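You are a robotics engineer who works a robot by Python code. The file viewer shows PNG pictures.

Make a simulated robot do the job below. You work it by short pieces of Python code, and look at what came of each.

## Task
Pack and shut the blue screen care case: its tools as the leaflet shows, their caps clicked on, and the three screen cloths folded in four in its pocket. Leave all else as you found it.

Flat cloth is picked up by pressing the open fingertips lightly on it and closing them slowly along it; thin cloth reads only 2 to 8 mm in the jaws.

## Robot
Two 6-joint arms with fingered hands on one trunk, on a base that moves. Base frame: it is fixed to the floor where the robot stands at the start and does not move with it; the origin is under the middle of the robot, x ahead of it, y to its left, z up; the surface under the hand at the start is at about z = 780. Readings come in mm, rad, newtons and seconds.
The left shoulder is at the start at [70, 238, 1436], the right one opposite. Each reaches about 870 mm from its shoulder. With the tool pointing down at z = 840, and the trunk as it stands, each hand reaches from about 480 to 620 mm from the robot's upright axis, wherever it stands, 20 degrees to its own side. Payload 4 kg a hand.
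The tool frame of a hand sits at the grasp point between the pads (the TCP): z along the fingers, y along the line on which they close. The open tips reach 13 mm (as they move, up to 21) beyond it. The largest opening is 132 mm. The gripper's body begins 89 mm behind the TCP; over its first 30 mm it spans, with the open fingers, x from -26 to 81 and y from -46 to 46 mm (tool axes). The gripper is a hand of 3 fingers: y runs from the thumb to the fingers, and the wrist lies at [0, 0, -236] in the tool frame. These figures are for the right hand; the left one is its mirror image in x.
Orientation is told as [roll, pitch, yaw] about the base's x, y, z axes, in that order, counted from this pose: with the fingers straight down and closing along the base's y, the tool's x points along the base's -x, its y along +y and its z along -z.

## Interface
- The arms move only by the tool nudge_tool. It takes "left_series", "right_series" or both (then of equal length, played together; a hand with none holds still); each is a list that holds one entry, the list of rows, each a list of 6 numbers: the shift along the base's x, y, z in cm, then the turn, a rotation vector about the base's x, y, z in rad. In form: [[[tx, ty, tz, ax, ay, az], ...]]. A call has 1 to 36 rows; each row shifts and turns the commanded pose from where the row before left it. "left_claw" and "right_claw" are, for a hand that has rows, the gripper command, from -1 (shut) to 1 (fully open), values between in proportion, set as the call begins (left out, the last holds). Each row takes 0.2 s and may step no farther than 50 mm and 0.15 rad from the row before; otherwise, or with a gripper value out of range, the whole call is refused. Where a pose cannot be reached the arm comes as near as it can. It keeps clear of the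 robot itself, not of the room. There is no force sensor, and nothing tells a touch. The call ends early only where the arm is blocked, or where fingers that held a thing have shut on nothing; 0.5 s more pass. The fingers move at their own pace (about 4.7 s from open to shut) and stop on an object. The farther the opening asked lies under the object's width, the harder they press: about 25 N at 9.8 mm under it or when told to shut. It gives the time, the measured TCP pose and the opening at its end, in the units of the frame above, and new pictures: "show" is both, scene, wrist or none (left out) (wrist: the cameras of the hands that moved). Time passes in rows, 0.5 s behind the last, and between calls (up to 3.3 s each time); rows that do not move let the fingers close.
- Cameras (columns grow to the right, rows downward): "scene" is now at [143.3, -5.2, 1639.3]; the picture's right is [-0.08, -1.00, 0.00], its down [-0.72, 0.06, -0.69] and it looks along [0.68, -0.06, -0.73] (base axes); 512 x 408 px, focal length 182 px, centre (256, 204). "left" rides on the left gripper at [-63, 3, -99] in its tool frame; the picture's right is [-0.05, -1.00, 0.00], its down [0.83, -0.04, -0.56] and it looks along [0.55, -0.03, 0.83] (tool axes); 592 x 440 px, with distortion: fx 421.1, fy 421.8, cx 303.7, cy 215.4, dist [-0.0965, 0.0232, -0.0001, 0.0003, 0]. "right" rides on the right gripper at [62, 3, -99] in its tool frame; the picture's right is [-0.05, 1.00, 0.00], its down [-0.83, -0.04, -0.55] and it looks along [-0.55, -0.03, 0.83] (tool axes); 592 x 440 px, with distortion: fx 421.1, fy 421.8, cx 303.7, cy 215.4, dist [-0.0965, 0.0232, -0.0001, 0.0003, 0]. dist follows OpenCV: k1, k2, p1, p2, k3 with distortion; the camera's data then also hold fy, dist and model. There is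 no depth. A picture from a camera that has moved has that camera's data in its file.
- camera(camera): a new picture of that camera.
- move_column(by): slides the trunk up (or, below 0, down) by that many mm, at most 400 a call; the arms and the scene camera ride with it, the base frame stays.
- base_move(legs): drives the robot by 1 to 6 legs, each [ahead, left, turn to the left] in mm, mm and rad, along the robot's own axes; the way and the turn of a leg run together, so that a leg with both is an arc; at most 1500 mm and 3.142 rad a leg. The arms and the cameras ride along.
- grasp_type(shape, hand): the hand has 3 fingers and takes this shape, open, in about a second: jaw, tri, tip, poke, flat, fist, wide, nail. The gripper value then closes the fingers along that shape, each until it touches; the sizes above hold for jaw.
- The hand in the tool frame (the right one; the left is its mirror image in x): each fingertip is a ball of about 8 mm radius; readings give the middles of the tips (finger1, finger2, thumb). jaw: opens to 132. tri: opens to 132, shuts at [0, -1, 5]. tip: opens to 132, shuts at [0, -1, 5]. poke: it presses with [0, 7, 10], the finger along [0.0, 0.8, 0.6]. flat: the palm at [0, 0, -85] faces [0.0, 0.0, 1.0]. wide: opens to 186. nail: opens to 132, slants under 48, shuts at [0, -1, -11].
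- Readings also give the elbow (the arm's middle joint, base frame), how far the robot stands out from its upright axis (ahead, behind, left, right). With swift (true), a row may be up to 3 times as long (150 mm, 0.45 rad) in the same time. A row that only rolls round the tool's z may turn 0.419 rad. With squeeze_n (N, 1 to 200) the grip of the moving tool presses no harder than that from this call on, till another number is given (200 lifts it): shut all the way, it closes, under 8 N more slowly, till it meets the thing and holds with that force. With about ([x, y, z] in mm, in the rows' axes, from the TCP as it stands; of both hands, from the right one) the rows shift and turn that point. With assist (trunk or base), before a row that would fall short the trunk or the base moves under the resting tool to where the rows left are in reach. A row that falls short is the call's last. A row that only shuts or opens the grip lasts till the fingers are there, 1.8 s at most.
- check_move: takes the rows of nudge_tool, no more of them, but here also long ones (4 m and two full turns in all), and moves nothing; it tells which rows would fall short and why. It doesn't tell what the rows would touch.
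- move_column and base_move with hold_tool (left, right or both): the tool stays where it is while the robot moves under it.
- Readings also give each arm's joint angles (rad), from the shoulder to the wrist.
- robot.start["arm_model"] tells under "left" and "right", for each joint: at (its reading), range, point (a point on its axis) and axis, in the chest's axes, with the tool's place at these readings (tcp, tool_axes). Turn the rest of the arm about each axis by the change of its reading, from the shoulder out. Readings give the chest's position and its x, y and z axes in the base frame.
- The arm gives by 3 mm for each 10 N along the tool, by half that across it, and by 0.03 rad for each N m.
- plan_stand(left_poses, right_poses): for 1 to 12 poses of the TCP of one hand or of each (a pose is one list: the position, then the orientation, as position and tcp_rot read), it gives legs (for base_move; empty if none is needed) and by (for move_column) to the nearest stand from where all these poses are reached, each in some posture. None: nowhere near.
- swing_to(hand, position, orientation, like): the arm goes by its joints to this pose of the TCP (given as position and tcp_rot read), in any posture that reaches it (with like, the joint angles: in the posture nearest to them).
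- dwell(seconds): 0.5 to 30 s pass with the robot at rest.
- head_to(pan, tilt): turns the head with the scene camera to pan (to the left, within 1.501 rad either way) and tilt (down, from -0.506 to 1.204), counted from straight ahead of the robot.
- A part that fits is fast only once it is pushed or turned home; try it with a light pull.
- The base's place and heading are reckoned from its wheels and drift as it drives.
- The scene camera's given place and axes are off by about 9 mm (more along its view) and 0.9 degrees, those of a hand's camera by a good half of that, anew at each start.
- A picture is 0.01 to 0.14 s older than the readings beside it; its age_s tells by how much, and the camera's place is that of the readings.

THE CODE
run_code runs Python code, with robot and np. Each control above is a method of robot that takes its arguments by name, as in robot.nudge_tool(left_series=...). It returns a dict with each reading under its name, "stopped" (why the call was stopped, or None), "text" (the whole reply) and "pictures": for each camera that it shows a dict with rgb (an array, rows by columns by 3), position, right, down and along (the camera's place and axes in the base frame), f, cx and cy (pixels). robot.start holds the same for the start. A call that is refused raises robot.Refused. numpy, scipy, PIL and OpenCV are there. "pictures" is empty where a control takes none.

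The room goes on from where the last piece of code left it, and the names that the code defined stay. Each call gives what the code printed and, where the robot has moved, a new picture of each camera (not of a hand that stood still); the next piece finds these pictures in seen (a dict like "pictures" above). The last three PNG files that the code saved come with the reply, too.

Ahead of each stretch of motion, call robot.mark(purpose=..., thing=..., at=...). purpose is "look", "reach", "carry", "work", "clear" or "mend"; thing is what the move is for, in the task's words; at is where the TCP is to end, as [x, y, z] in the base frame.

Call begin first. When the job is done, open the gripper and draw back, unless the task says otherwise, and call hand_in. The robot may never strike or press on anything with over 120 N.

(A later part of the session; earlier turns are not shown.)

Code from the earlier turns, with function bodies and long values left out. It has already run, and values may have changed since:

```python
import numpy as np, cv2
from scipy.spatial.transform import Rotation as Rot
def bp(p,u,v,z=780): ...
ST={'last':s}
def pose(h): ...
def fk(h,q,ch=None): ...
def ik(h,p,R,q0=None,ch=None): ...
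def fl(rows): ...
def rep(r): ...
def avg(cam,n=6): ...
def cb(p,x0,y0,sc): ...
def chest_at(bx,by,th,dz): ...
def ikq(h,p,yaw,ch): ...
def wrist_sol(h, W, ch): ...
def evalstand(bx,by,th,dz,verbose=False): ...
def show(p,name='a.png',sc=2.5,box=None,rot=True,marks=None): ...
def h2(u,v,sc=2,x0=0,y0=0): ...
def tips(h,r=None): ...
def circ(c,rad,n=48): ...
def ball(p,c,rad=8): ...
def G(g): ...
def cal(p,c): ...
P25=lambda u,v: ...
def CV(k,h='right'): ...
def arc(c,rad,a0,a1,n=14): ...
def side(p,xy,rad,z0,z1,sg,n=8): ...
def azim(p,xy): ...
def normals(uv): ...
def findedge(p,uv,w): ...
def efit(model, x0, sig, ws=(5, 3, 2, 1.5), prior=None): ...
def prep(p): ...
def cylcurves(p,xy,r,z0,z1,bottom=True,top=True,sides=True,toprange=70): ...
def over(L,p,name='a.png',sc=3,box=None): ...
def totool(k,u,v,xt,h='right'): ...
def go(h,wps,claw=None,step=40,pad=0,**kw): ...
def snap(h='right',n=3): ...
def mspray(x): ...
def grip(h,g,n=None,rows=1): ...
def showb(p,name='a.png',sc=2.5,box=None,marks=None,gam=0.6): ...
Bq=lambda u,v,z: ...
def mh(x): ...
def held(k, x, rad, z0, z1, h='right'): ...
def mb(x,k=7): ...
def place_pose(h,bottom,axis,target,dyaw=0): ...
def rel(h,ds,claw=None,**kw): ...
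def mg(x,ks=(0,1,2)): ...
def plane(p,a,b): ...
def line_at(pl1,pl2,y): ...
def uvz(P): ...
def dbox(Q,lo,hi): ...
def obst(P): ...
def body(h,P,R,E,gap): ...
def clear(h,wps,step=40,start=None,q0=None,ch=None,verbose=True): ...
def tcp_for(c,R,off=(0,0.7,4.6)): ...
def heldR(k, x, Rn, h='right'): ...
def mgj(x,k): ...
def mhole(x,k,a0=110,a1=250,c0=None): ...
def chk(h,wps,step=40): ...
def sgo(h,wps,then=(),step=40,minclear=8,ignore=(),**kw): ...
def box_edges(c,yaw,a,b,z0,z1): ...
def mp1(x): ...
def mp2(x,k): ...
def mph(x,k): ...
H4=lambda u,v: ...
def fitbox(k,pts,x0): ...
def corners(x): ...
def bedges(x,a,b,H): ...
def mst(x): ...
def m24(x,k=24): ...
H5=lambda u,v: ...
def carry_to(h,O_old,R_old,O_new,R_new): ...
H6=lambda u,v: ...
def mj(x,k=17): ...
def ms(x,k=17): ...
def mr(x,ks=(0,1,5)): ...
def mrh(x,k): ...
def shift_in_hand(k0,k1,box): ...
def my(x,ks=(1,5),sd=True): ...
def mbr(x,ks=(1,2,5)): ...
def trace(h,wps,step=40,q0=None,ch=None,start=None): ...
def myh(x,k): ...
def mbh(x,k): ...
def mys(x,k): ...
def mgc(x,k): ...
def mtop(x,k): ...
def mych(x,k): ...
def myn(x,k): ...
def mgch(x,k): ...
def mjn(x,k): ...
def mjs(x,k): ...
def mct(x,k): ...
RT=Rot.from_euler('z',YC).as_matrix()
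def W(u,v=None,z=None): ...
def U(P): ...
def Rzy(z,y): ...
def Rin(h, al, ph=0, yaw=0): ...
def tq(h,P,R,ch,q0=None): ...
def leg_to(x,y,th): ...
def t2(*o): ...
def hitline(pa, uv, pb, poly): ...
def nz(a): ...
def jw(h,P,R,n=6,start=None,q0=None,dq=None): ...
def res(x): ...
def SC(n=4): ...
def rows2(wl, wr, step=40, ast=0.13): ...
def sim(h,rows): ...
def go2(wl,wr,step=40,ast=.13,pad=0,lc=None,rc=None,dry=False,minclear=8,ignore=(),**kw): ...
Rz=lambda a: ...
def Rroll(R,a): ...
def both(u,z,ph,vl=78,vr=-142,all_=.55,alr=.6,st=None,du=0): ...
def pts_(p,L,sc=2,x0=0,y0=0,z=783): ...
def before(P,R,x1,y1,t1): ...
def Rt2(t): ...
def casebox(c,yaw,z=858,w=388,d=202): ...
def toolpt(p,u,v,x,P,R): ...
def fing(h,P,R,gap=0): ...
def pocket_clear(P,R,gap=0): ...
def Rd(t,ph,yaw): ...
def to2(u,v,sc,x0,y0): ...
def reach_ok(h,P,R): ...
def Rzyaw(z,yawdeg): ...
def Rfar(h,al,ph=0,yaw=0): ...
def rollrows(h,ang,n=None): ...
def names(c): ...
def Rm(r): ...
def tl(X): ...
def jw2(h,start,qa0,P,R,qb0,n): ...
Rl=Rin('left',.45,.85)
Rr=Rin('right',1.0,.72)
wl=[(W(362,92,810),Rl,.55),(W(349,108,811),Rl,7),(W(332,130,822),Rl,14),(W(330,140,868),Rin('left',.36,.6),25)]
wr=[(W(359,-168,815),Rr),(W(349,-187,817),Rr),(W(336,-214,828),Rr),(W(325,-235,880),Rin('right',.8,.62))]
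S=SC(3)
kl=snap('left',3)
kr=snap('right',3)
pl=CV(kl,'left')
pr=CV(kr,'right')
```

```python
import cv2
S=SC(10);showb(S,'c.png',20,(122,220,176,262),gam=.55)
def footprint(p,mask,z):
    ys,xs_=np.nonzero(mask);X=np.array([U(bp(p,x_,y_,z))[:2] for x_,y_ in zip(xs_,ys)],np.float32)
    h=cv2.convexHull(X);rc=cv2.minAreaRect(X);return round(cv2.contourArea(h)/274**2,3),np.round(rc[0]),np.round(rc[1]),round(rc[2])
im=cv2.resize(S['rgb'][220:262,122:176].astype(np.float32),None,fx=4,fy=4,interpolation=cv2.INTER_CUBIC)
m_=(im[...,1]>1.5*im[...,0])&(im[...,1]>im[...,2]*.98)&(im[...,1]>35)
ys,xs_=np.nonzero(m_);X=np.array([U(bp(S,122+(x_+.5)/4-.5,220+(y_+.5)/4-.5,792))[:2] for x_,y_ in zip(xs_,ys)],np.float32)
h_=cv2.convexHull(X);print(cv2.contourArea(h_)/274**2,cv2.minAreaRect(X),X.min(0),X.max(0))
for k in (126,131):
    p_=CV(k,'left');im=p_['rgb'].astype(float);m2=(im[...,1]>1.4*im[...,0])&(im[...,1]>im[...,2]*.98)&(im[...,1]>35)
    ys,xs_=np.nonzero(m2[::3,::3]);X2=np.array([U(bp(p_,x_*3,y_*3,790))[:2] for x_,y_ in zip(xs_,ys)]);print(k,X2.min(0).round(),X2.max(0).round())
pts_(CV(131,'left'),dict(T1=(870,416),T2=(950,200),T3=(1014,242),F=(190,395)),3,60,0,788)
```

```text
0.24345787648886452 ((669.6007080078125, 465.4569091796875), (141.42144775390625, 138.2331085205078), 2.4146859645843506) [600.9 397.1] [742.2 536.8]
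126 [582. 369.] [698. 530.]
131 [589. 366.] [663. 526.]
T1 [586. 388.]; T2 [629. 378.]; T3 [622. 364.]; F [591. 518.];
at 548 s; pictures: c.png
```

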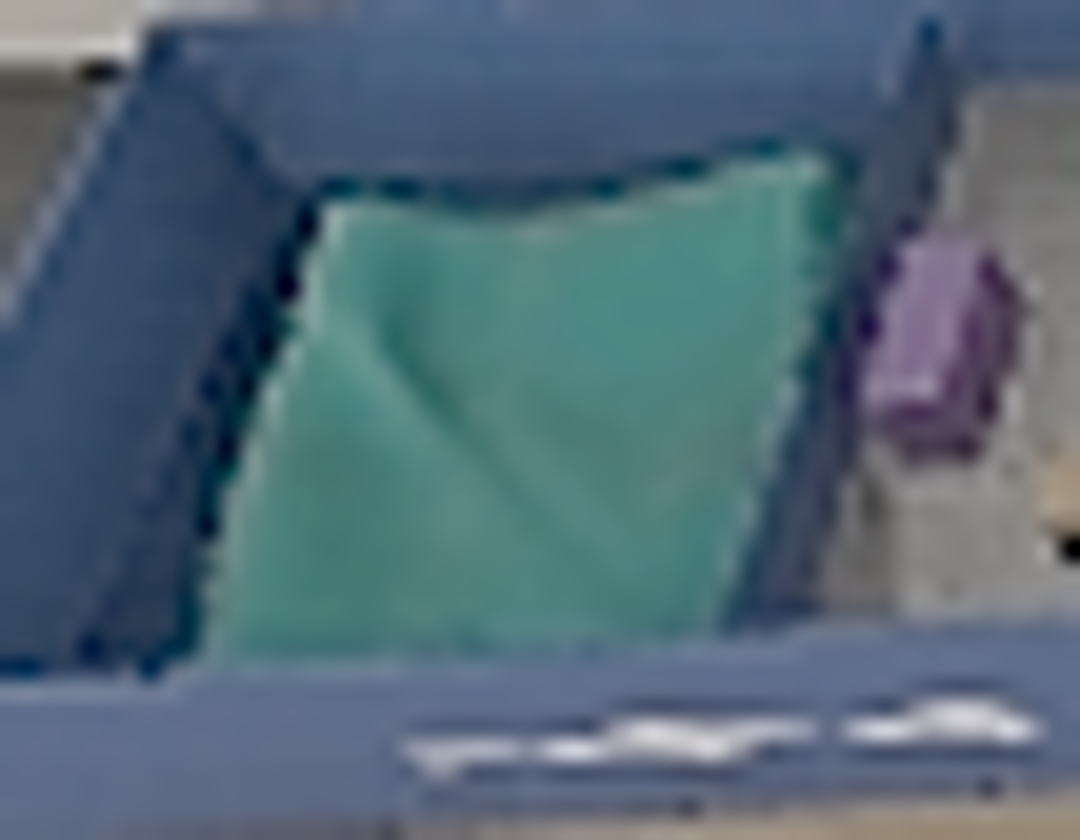

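```python
robot.mark(purpose='mend',thing='teal screen cloth: take it out to fold it more evenly',at=W(612,432,900).tolist())
Rv2=Rzy([0,0,-1],[0,-1,0]);xs1,ys1=W(100,185,0)[:2];th1=-.13
P1,R1=before(W(612,432,905),Rv2,xs1,ys1,th1);print(U(P1))
wl=jw2('left',pose('left'),ST['last']['left_joint angles'],P1,R1,[0,0,0,1.6,0,-1.6,-1.5],3)
wr=jw('right',W(345,-235,950),Rin('right',.8,.5),3)
go2(wl,wr,ast=.145,lc=G(32))
r=robot.base_move(legs=[leg_to(xs1,ys1,th1)]);rep(r);print(ST['last']['robot x, y, heading'],U(pose('left')[0]))
kl=snap('left',3);S=SC(3);print(kl);showb(CV(kl,'left'),'a.png',2,gam=.5);showb(S,'c.png',7,(120,180,270,320))
```

```text
[446.3 223.3 905. ]
left rows 12 err 0.0 q [0.28, 0.1, 1.46, 0.1, -1.74, -1.53] q1min 0.1 {}
right rows 12 err 0.0 q [-0.31, 0.47, 1.87, 1.29, -1.11, -0.31] q1min 0.38 {}
hands apart 350 
left [463.2, 186.2, 904.6] [0.0, -0.005, 3.101] gap 31.0 | right [326.1, -262.4, 950.4] [0.667, 0.686, -1.19] gap 21.8 | t 551.3 stopped None
left [646.8, 381.7, 904.6] [-0.003, -0.009, 3.063] gap 31.0 | right [490.4, -59.5, 950.4] [0.668, 0.684, -1.23] gap 21.8 | t 553.9 stopped None
[112.3, 173.2, -0.125] [613.8 432.8 904.6]
228
at 554 s; pictures: scene, right, left, a.png, c.png
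```

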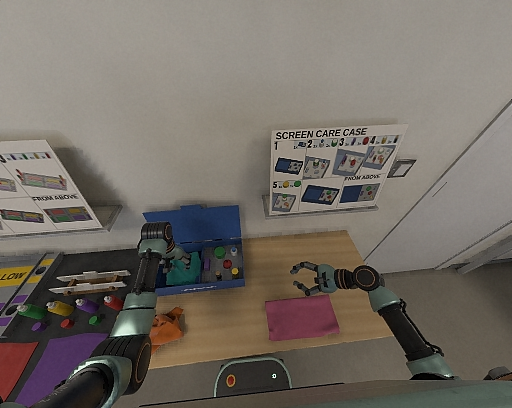

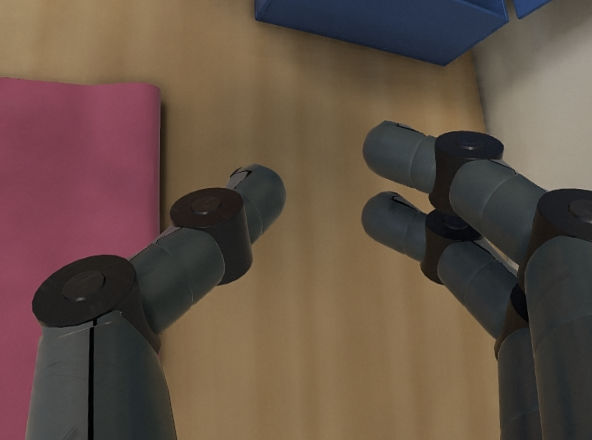

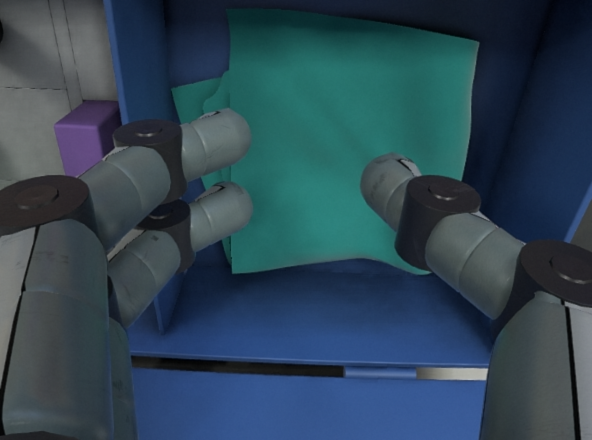

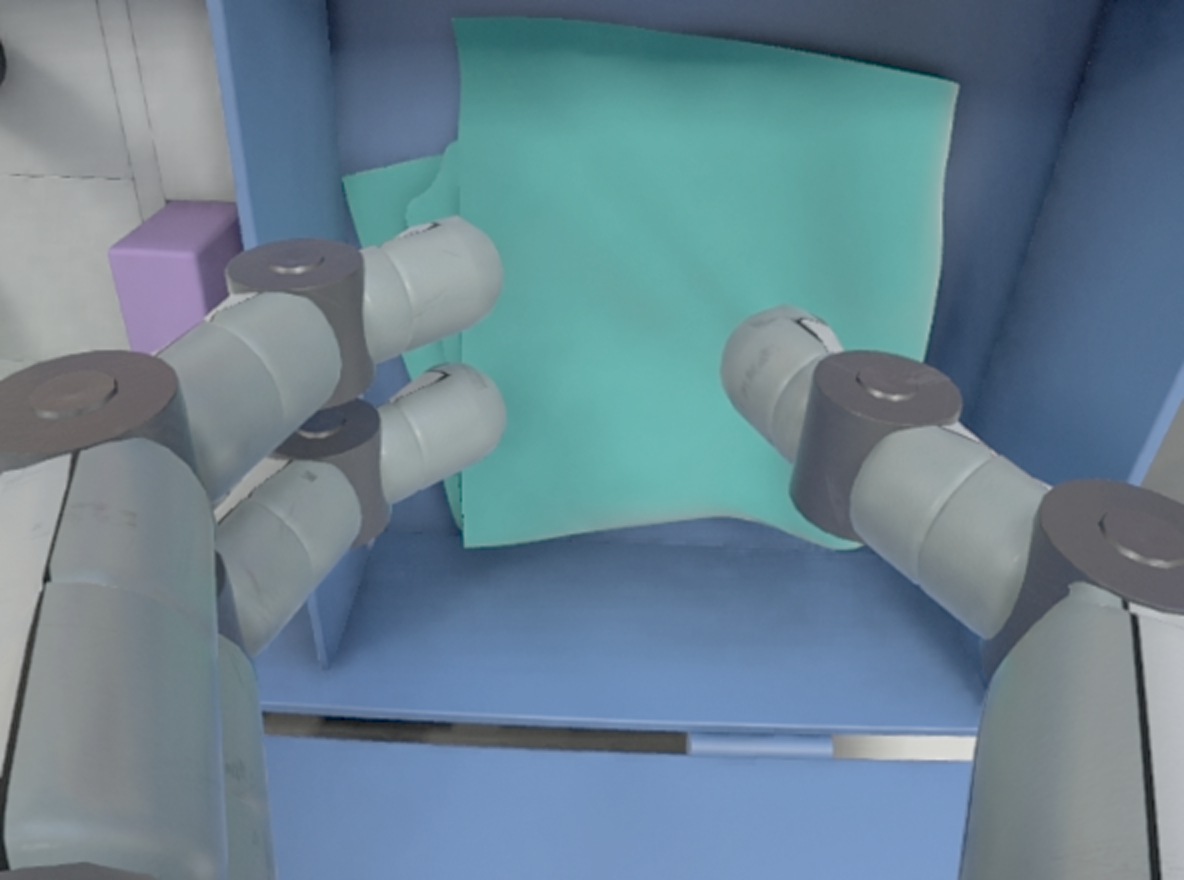

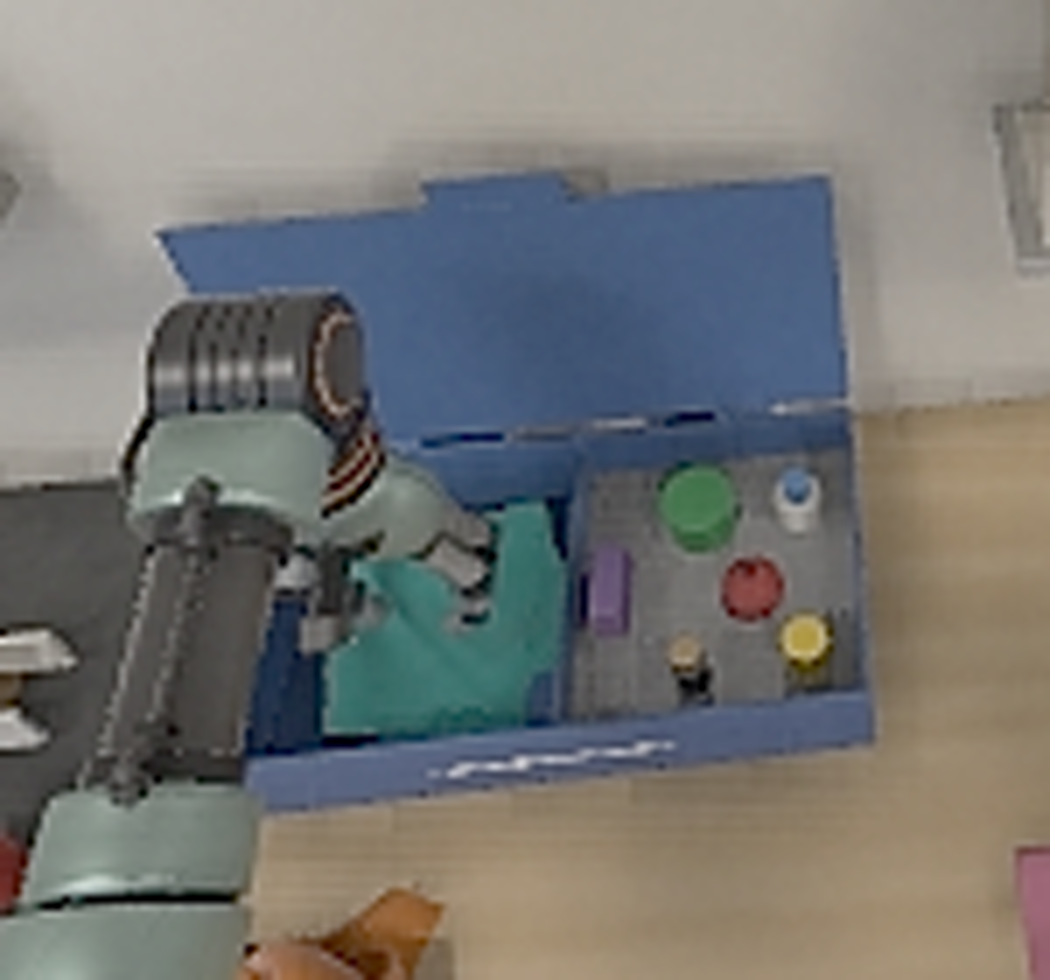

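```python
pl=CV(228,'left')
pts_(pl,dict(T1=(452,19),T2a=(408,212),T2b=(458,140),T3=(343,178),FN=(958,84),FF=(862,547),RF=(465,547),RF2=(462,530)),2,0,0,788)
pts_(pl,dict(div_top1=(222,2),div_top2=(325,665)),2,0,0,848);pts_(pl,dict(div_bot=(330,40),left_bot=(1100,10),left_bot2=(990,370),back_bot=(620,545)),2,0,0,784)
pts_(pl,dict(back_top=(620,722),left_top=(1160,425)),2,0,0,858)
showb(pl,'a.png',6,(160,0,300,140),gam=.5)
```

```text
T1 [581. 394.]; T2a [630. 380.]; T2b [610. 395.]; T3 [621. 364.]; FN [589. 521.]; FF [742. 529.]; RF [748. 391.]; RF2 [740. 390.]; 
div_top1 [571. 363.]; div_top2 [741. 359.]; 
div_bot [587. 363.]; left_bot [569. 555.]; left_bot2 [672. 555.]; back_bot [748. 445.]; 
back_top [749. 443.]; left_top [644. 557.];
at 554 s; pictures: a.png
```

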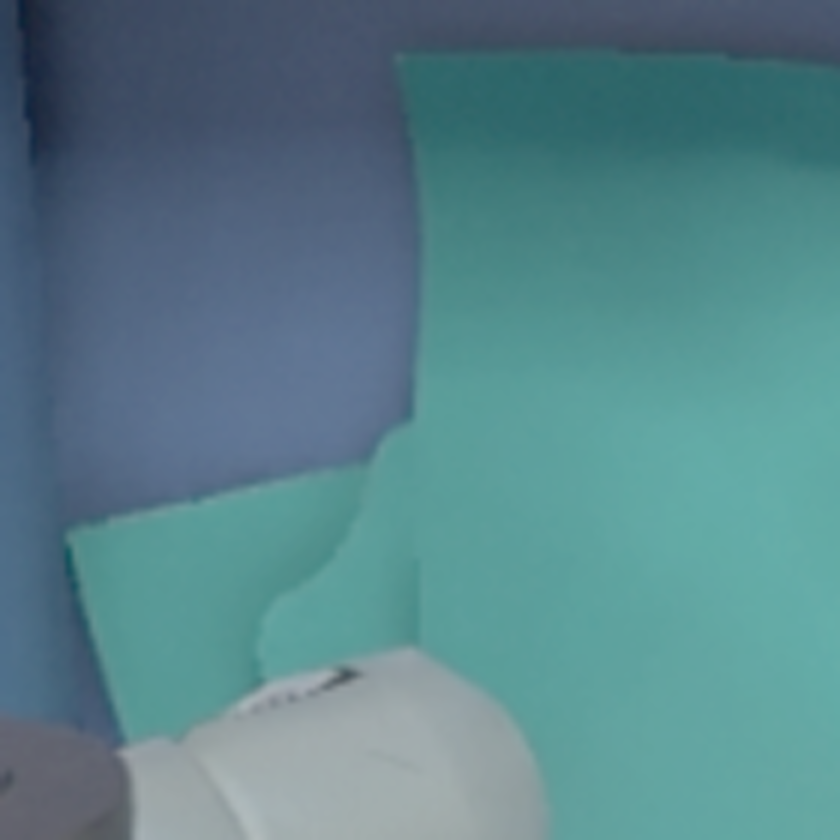

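```python
Pp=W(601,429,797);print(pocket_clear(Pp,Rv2,31))
go2([(W(601,429,825),Rv2,28),(Pp,Rv2,8)],[None,None],ignore=('case',))
r=robot.nudge_tool(left_series=[[[0]*6]*9],left_claw=-1.0,squeeze_n=7);rep(r)
kl=snap('left',1);print(kl);showb(CV(kl,'left'),'a.png',2,gam=.5)
```

```text
{'front': 24.5, 'back': 122.0, 'div': 3.2, 'left': 64.7}
left rows 7 err 0.0 q [0.27, 0.07, 1.14, 0.07, -1.41, -1.55] q1min 0.07 {'case': (-23, 6, 6)}
right rows 7 err 0.0 q [-0.31, 0.47, 1.87, 1.29, -1.11, -0.31] q1min 0.47 {}
hands apart 405 
left [633.6, 378.7, 800.2] [-0.003, 0.0, 3.063] gap 31.7 | right [490.5, -59.7, 950.7] [0.668, 0.684, -1.23] gap 21.8 | t 556.2 stopped None
left [633.7, 377.2, 799.5] [0.002, 0.003, 3.061] gap 8.3 | right [490.6, -60.0, 950.6] [0.668, 0.686, -1.23] gap 21.8 | t 559.6 stopped None
229
at 560 s; pictures: scene, left, a.png
```

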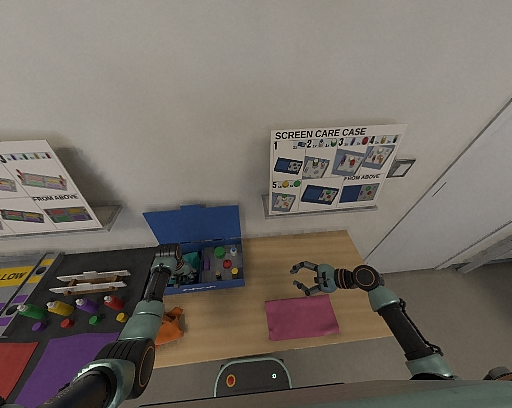

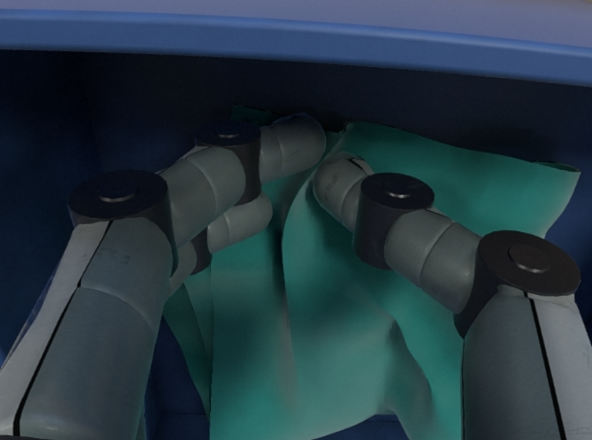

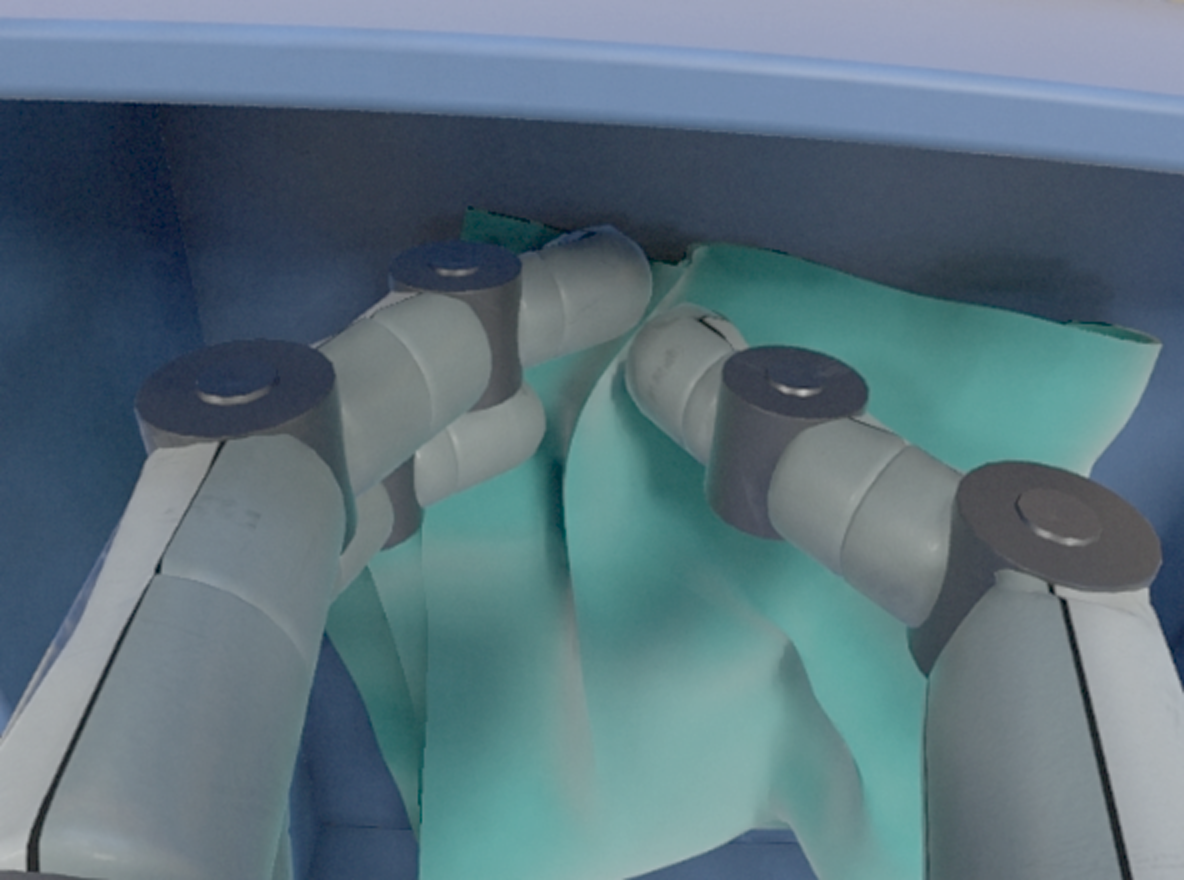

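```python
r=robot.nudge_tool(left_series=[[[0]*6]*5],left_claw=-1.0,squeeze_n=25);rep(r)
kl=snap('left',1);print(kl,ST['last']['left_fingertips']);showb(CV(kl,'left'),'a.png',2,gam=.5)
```

```text
left [633.6, 377.9, 799.1] [0.0, 0.002, 3.061] gap 6.7 | right [490.6, -59.8, 950.6] [0.668, 0.686, -1.23] gap 21.8 | t 560.7 stopped None
230 [[-12.6, 3.9, 4.4], [12.0, 11.5, 2.8], [0.0, -9.0, 2.2]]
at 561 s; pictures: scene, a.png
```

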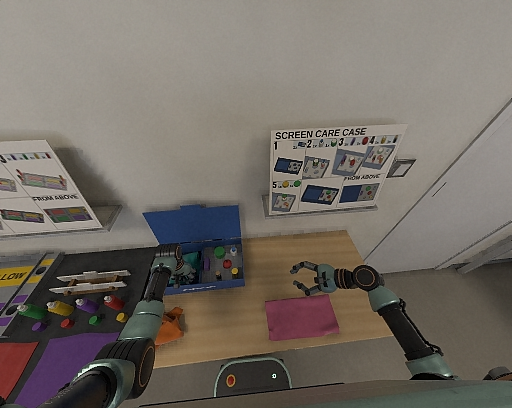

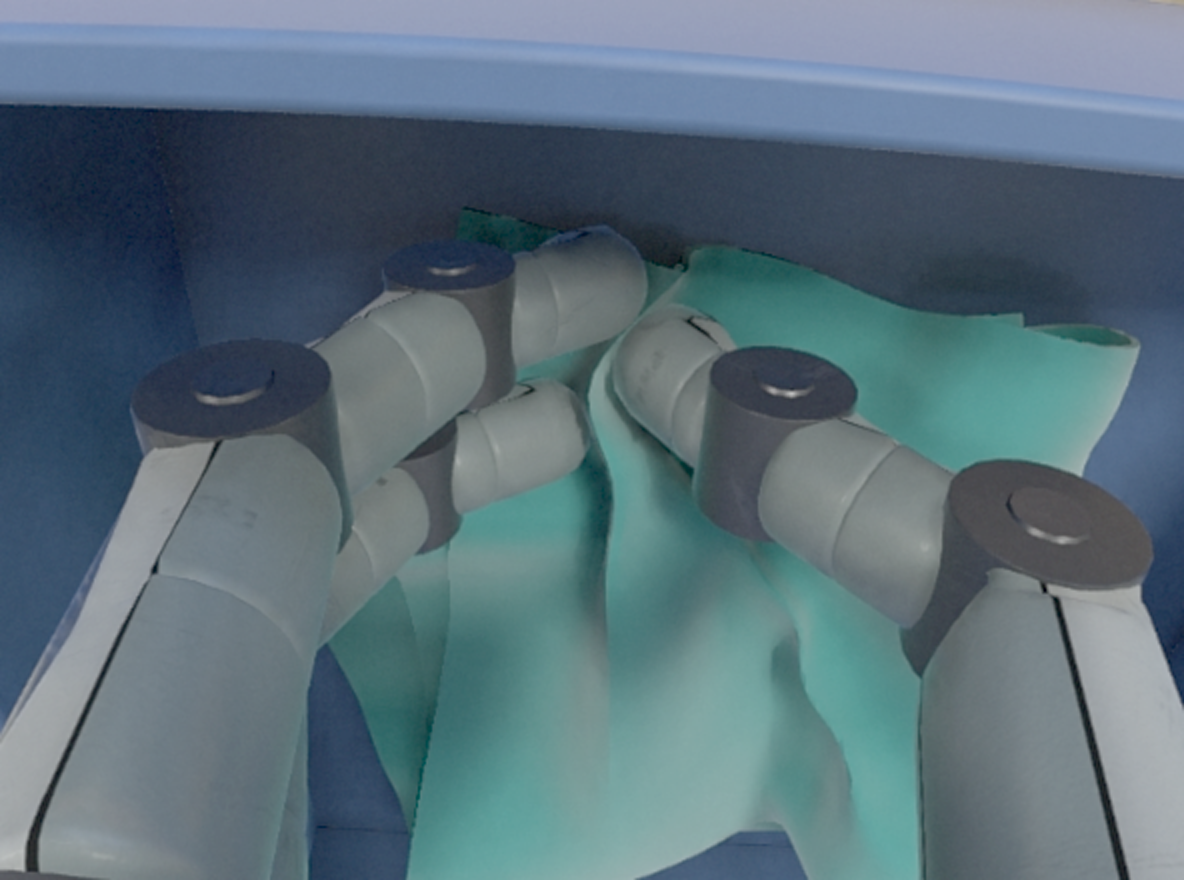

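```python
go2([(W(603,432,815),Rv2,5),(W(612,440,900),Rv2,16)],[None,None],ignore=('case',))
kl=snap('left',1);S=SC(2);print(kl,ST['last']['left_fingertips']);showb(CV(kl,'left'),'a.png',2,gam=.5);showb(S,'c.png',10,(140,225,240,310))
```

```text
left rows 10 err 0.0 q [0.27, 0.12, 1.45, 0.12, -1.73, -1.54] q1min 0.07 {'case': (-17, 0, 7)}
right rows 10 err 0.0 q [-0.3, 0.47, 1.87, 1.29, -1.11, -0.31] q1min 0.47 {}
hands apart 406 
left [645.4, 390.1, 898.7] [-0.002, 0.0, 3.063] gap 4.5 | right [491.0, -59.4, 950.6] [0.668, 0.684, -1.23] gap 21.8 | t 563.3 stopped None
231 [[-12.6, 3.9, 4.4], [11.8, 7.6, 1.8], [-0.1, -8.4, 2.9]]
at 563 s; pictures: scene, left, a.png, c.png
```

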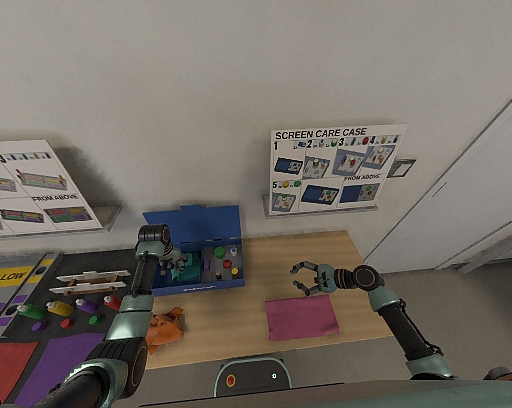

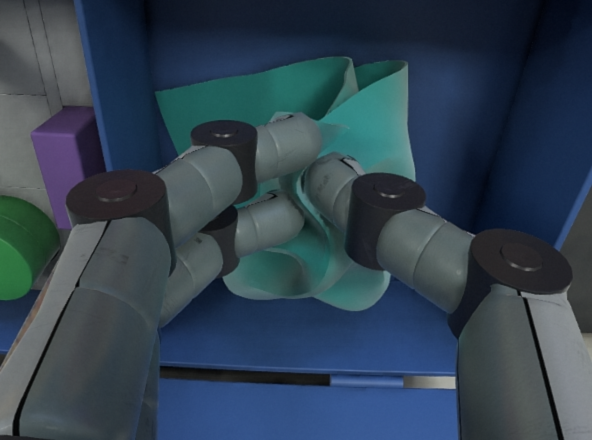

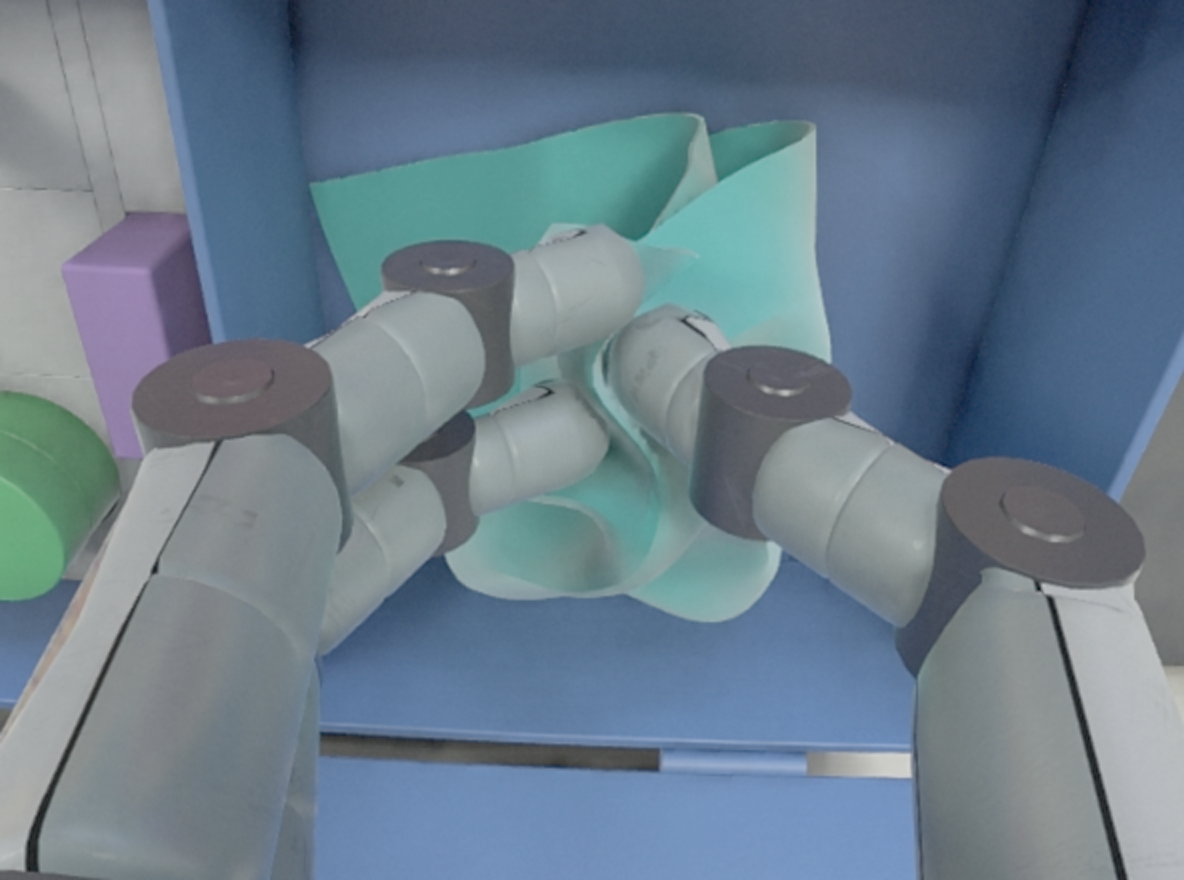

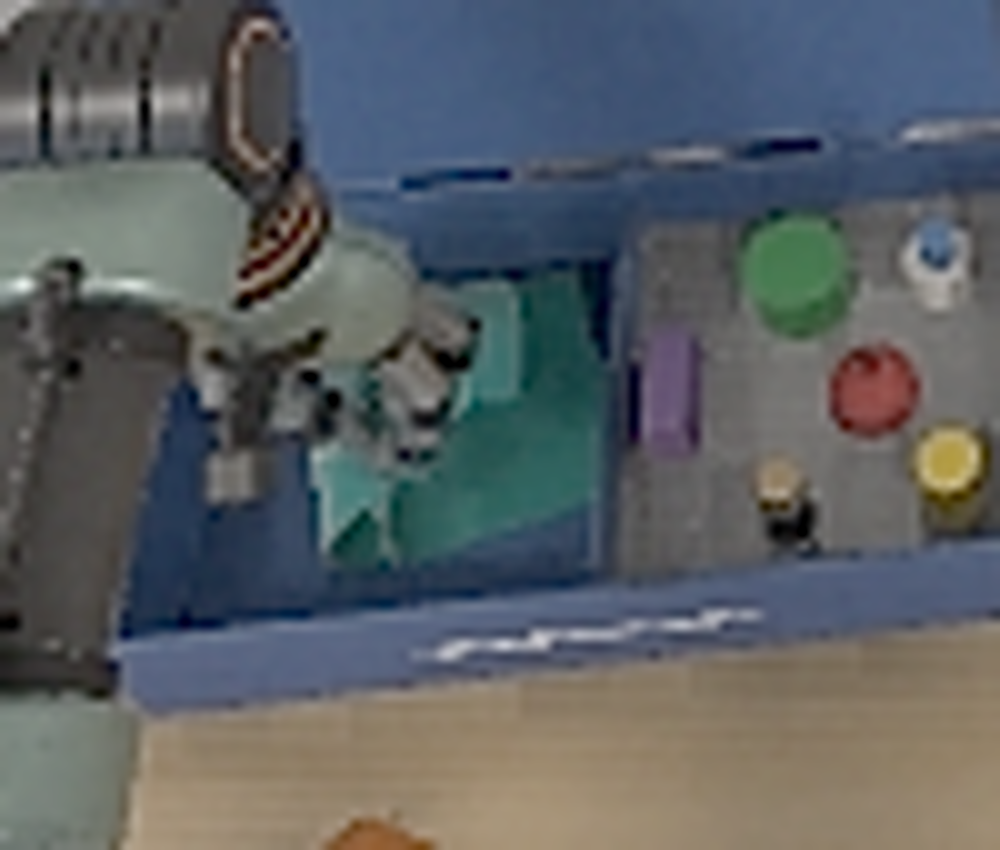

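```python
r=robot.move_column(by=75);rep(r)
xs2,ys2=W(-55,190,0)[:2];th2=-.085
PL,RL=before(W(425,300,1195),Rzyaw((.35,-.46,-.82),0),xs2,ys2,th2)
PR,RR_=before(W(405,120,985),Rfar('right',1.5,0,-.2),xs2,ys2,th2)
print(U(PL),U(PR))
pl0,Rl0=pose('left');l1=(W(612,440,1060),Rd(0,.15,np.pi))
l1=(W(612,438,1060),RT@Rot.from_euler('y',-.15).as_matrix()@RT.T@Rl0)
B=jw2('left',l1,ST['last']['left_joint angles'],PL,RL,[.2,-.1,0,2.1,.3,-1.9,.1],6)
A=jw2('right',pose('right'),ST['last']['right_joint angles'],PR,RR_,[.1,0,0,1,1.6,-1.2,2.6],7)
wl=[l1]+B;wr=A
print([U(w[0]).round().tolist() for w in wr]);print([U(w[0]).round().tolist() for w in wl])
go2(wl,wr,ast=.148,dry=True)
```

```text
left [645.6, 389.8, 972.7] [-0.002, -0.002, 3.061] gap 4.5 | right [491.5, -59.3, 1024.5] [0.668, 0.684, -1.23] gap 21.8 | t 564.7 stopped None
[ 581.8  272.3 1195. ] [554.7  93.3 985. ]
[[505.0, -16.0, 1006.0], [514.0, -7.0, 991.0], [522.0, 6.0, 981.0], [531.0, 24.0, 975.0], [539.0, 45.0, 974.0], [547.0, 68.0, 977.0], [555.0, 93.0, 985.0]]
[[612.0, 438.0, 1060.0], [612.0, 405.0, 1078.0], [609.0, 374.0, 1099.0], [605.0, 345.0, 1121.0], [599.0, 318.0, 1144.0], [591.0, 294.0, 1169.0], [582.0, 272.0, 1195.0]]
left rows 28 err 0.0 q [0.18, -0.1, 2.2, 0.41, -1.95, 0.14] q1min -0.1 {}
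right rows 28 err 0.0 q [0.17, 0.11, 0.9, 1.69, -1.44, 2.64] q1min 0.11 {}
hands apart 298
at 565 s; pictures: scene, right, left
```

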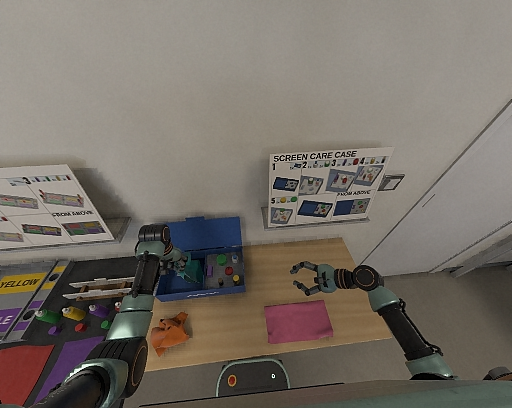

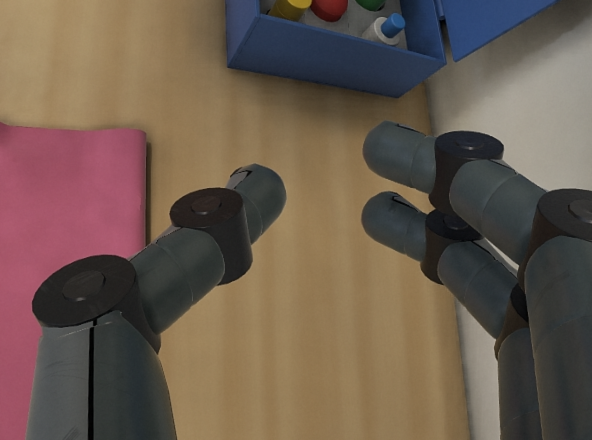

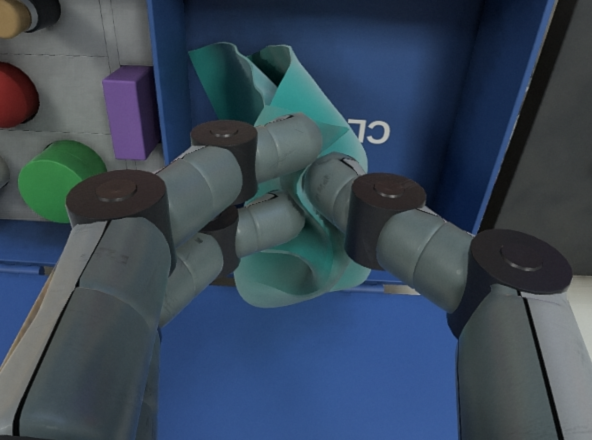

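```python
l1=(W(608,432,1135),RT@Rot.from_euler('y',-.33).as_matrix()@RT.T@Rl0,22)
B=jw2('left',l1[:2],ST['last']['left_joint angles'],PL,RL,[.2,-.1,0,2.1,.3,-1.9,.1],4)
A=jw2('right',pose('right'),ST['last']['right_joint angles'],PR,RR_,[.1,0,0,1,1.6,-1.2,2.6],7)
wl=[l1]+B;wr=[A[1],A[3],A[4],A[5],A[6]]
go2(wl,wr,ast=.148,rc=G(28))
r=robot.base_move(legs=[leg_to(xs2,ys2,th2)]);rep(r);print(ST['last']['robot x, y, heading'],U(pose('left')[0]),U(pose('right')[0]))
kl=snap('left',1);kr=snap('right',1);S=SC(1);print(kl,kr)
showb(CV(kl,'left'),'a.png',1.5);showb(CV(kr,'right'),'b.png',2);showb(S,'c.png',10,(185,215,285,305))
```

```text
left rows 28 err 0.0 q [0.18, -0.1, 2.2, 0.41, -1.95, 0.14] q1min -0.1 {}
right rows 28 err 0.0 q [0.17, 0.11, 0.9, 1.69, -1.44, 2.64] q1min 0.11 {}
hands apart 298 
left [601.8, 224.4, 1195.8] [0.45, -0.433, -1.897] gap 3.5 | right [559.3, 47.1, 985.4] [0.051, -1.501, 1.203] gap 27.2 | t 571.8 stopped None
left [444.3, 264.9, 1196.2] [0.452, -0.433, -1.857] gap 3.5 | right [409.5, 86.0, 985.8] [0.038, -1.501, 1.255] gap 27.2 | t 574.2 stopped None
[-38.2, 190.0, -0.086] [ 421.4  300.  1196.2] [401.2 118.9 985.8]
232 233
at 576 s; pictures: scene, right, left, a.png, b.png, c.png
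```

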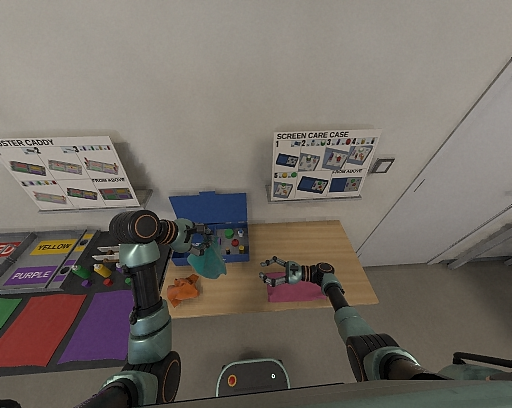

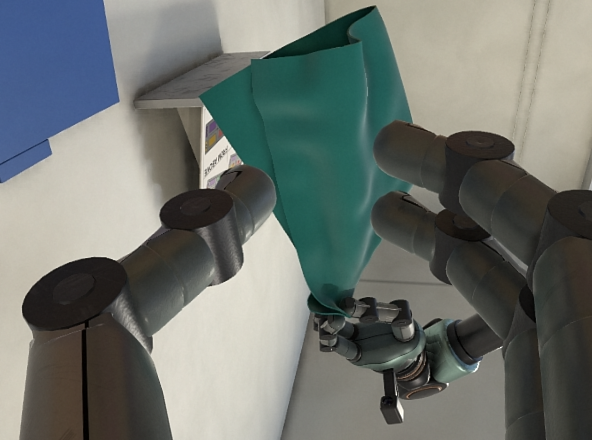

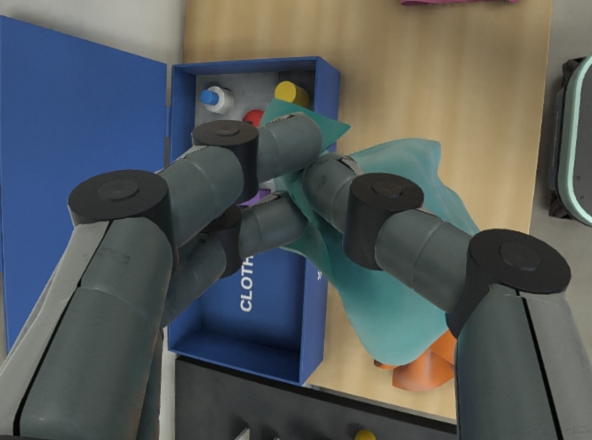

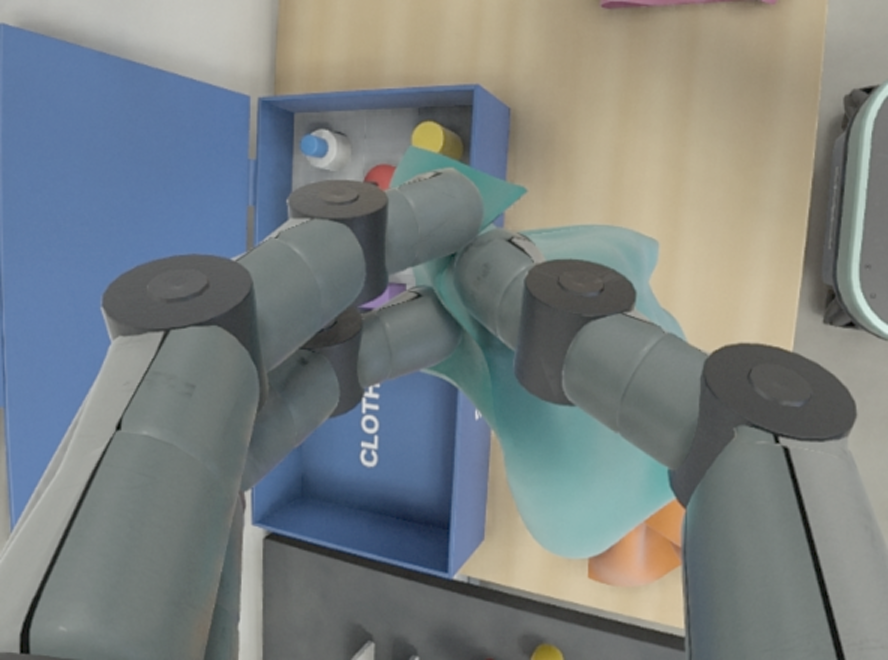

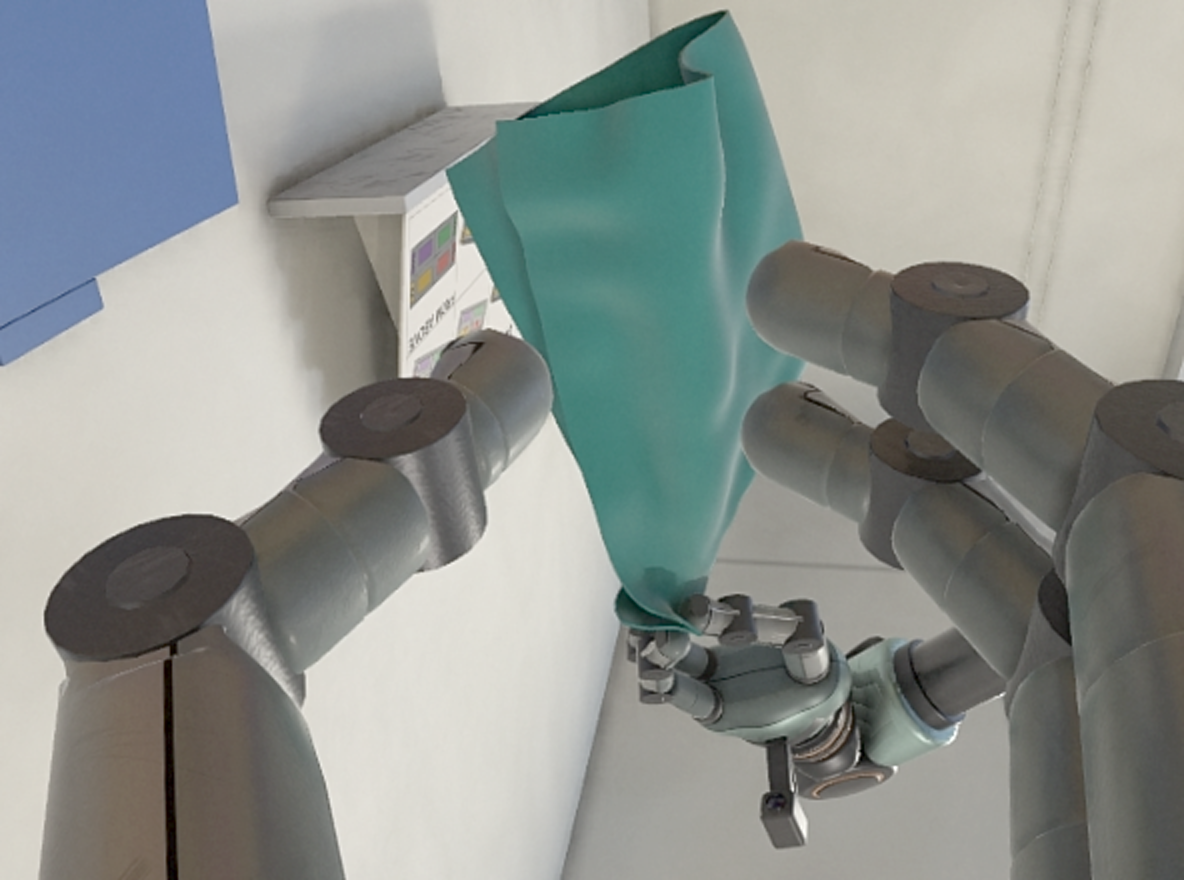

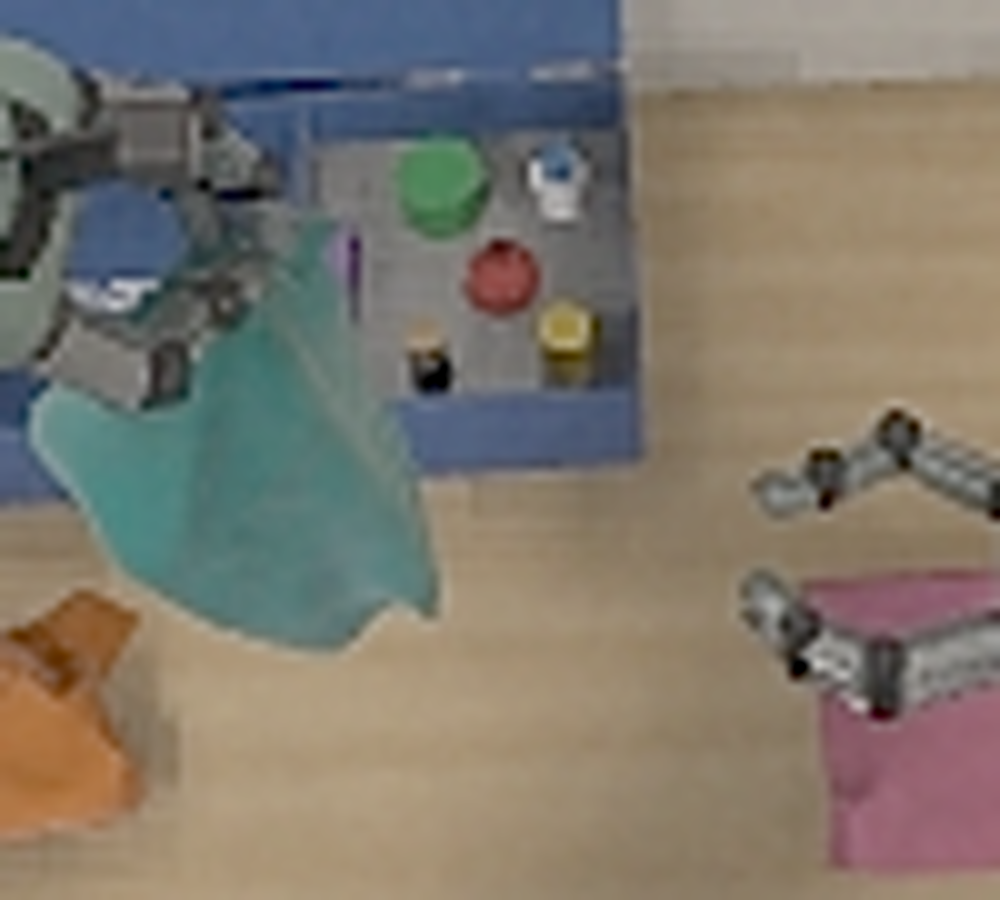

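```python
kR=snap('right',3);kL=snap('left',3);S=SC(4)
print(kR,kL)
showb(CV(kR,'right'),'a.png',2,gam=.7);showb(CV(kL,'left'),'b.png',2,gam=.7);showb(S,'c.png',2.5,gam=.7)
print(U(pose('left')[0]),U(pose('right')[0]))
print(ST['last']['left_joint angles'],ST['last']['right_joint angles'])
```

```text
234 235
[ 421.4  300.  1196.2] [401.2 118.9 985.8]
[0.169, -0.115, 0.0, 2.222, 0.394, -1.965, 0.131] [0.154, 0.119, 0.0, 0.916, 1.695, -1.442, 2.653]
at 579 s; pictures: a.png, b.png, c.png
```

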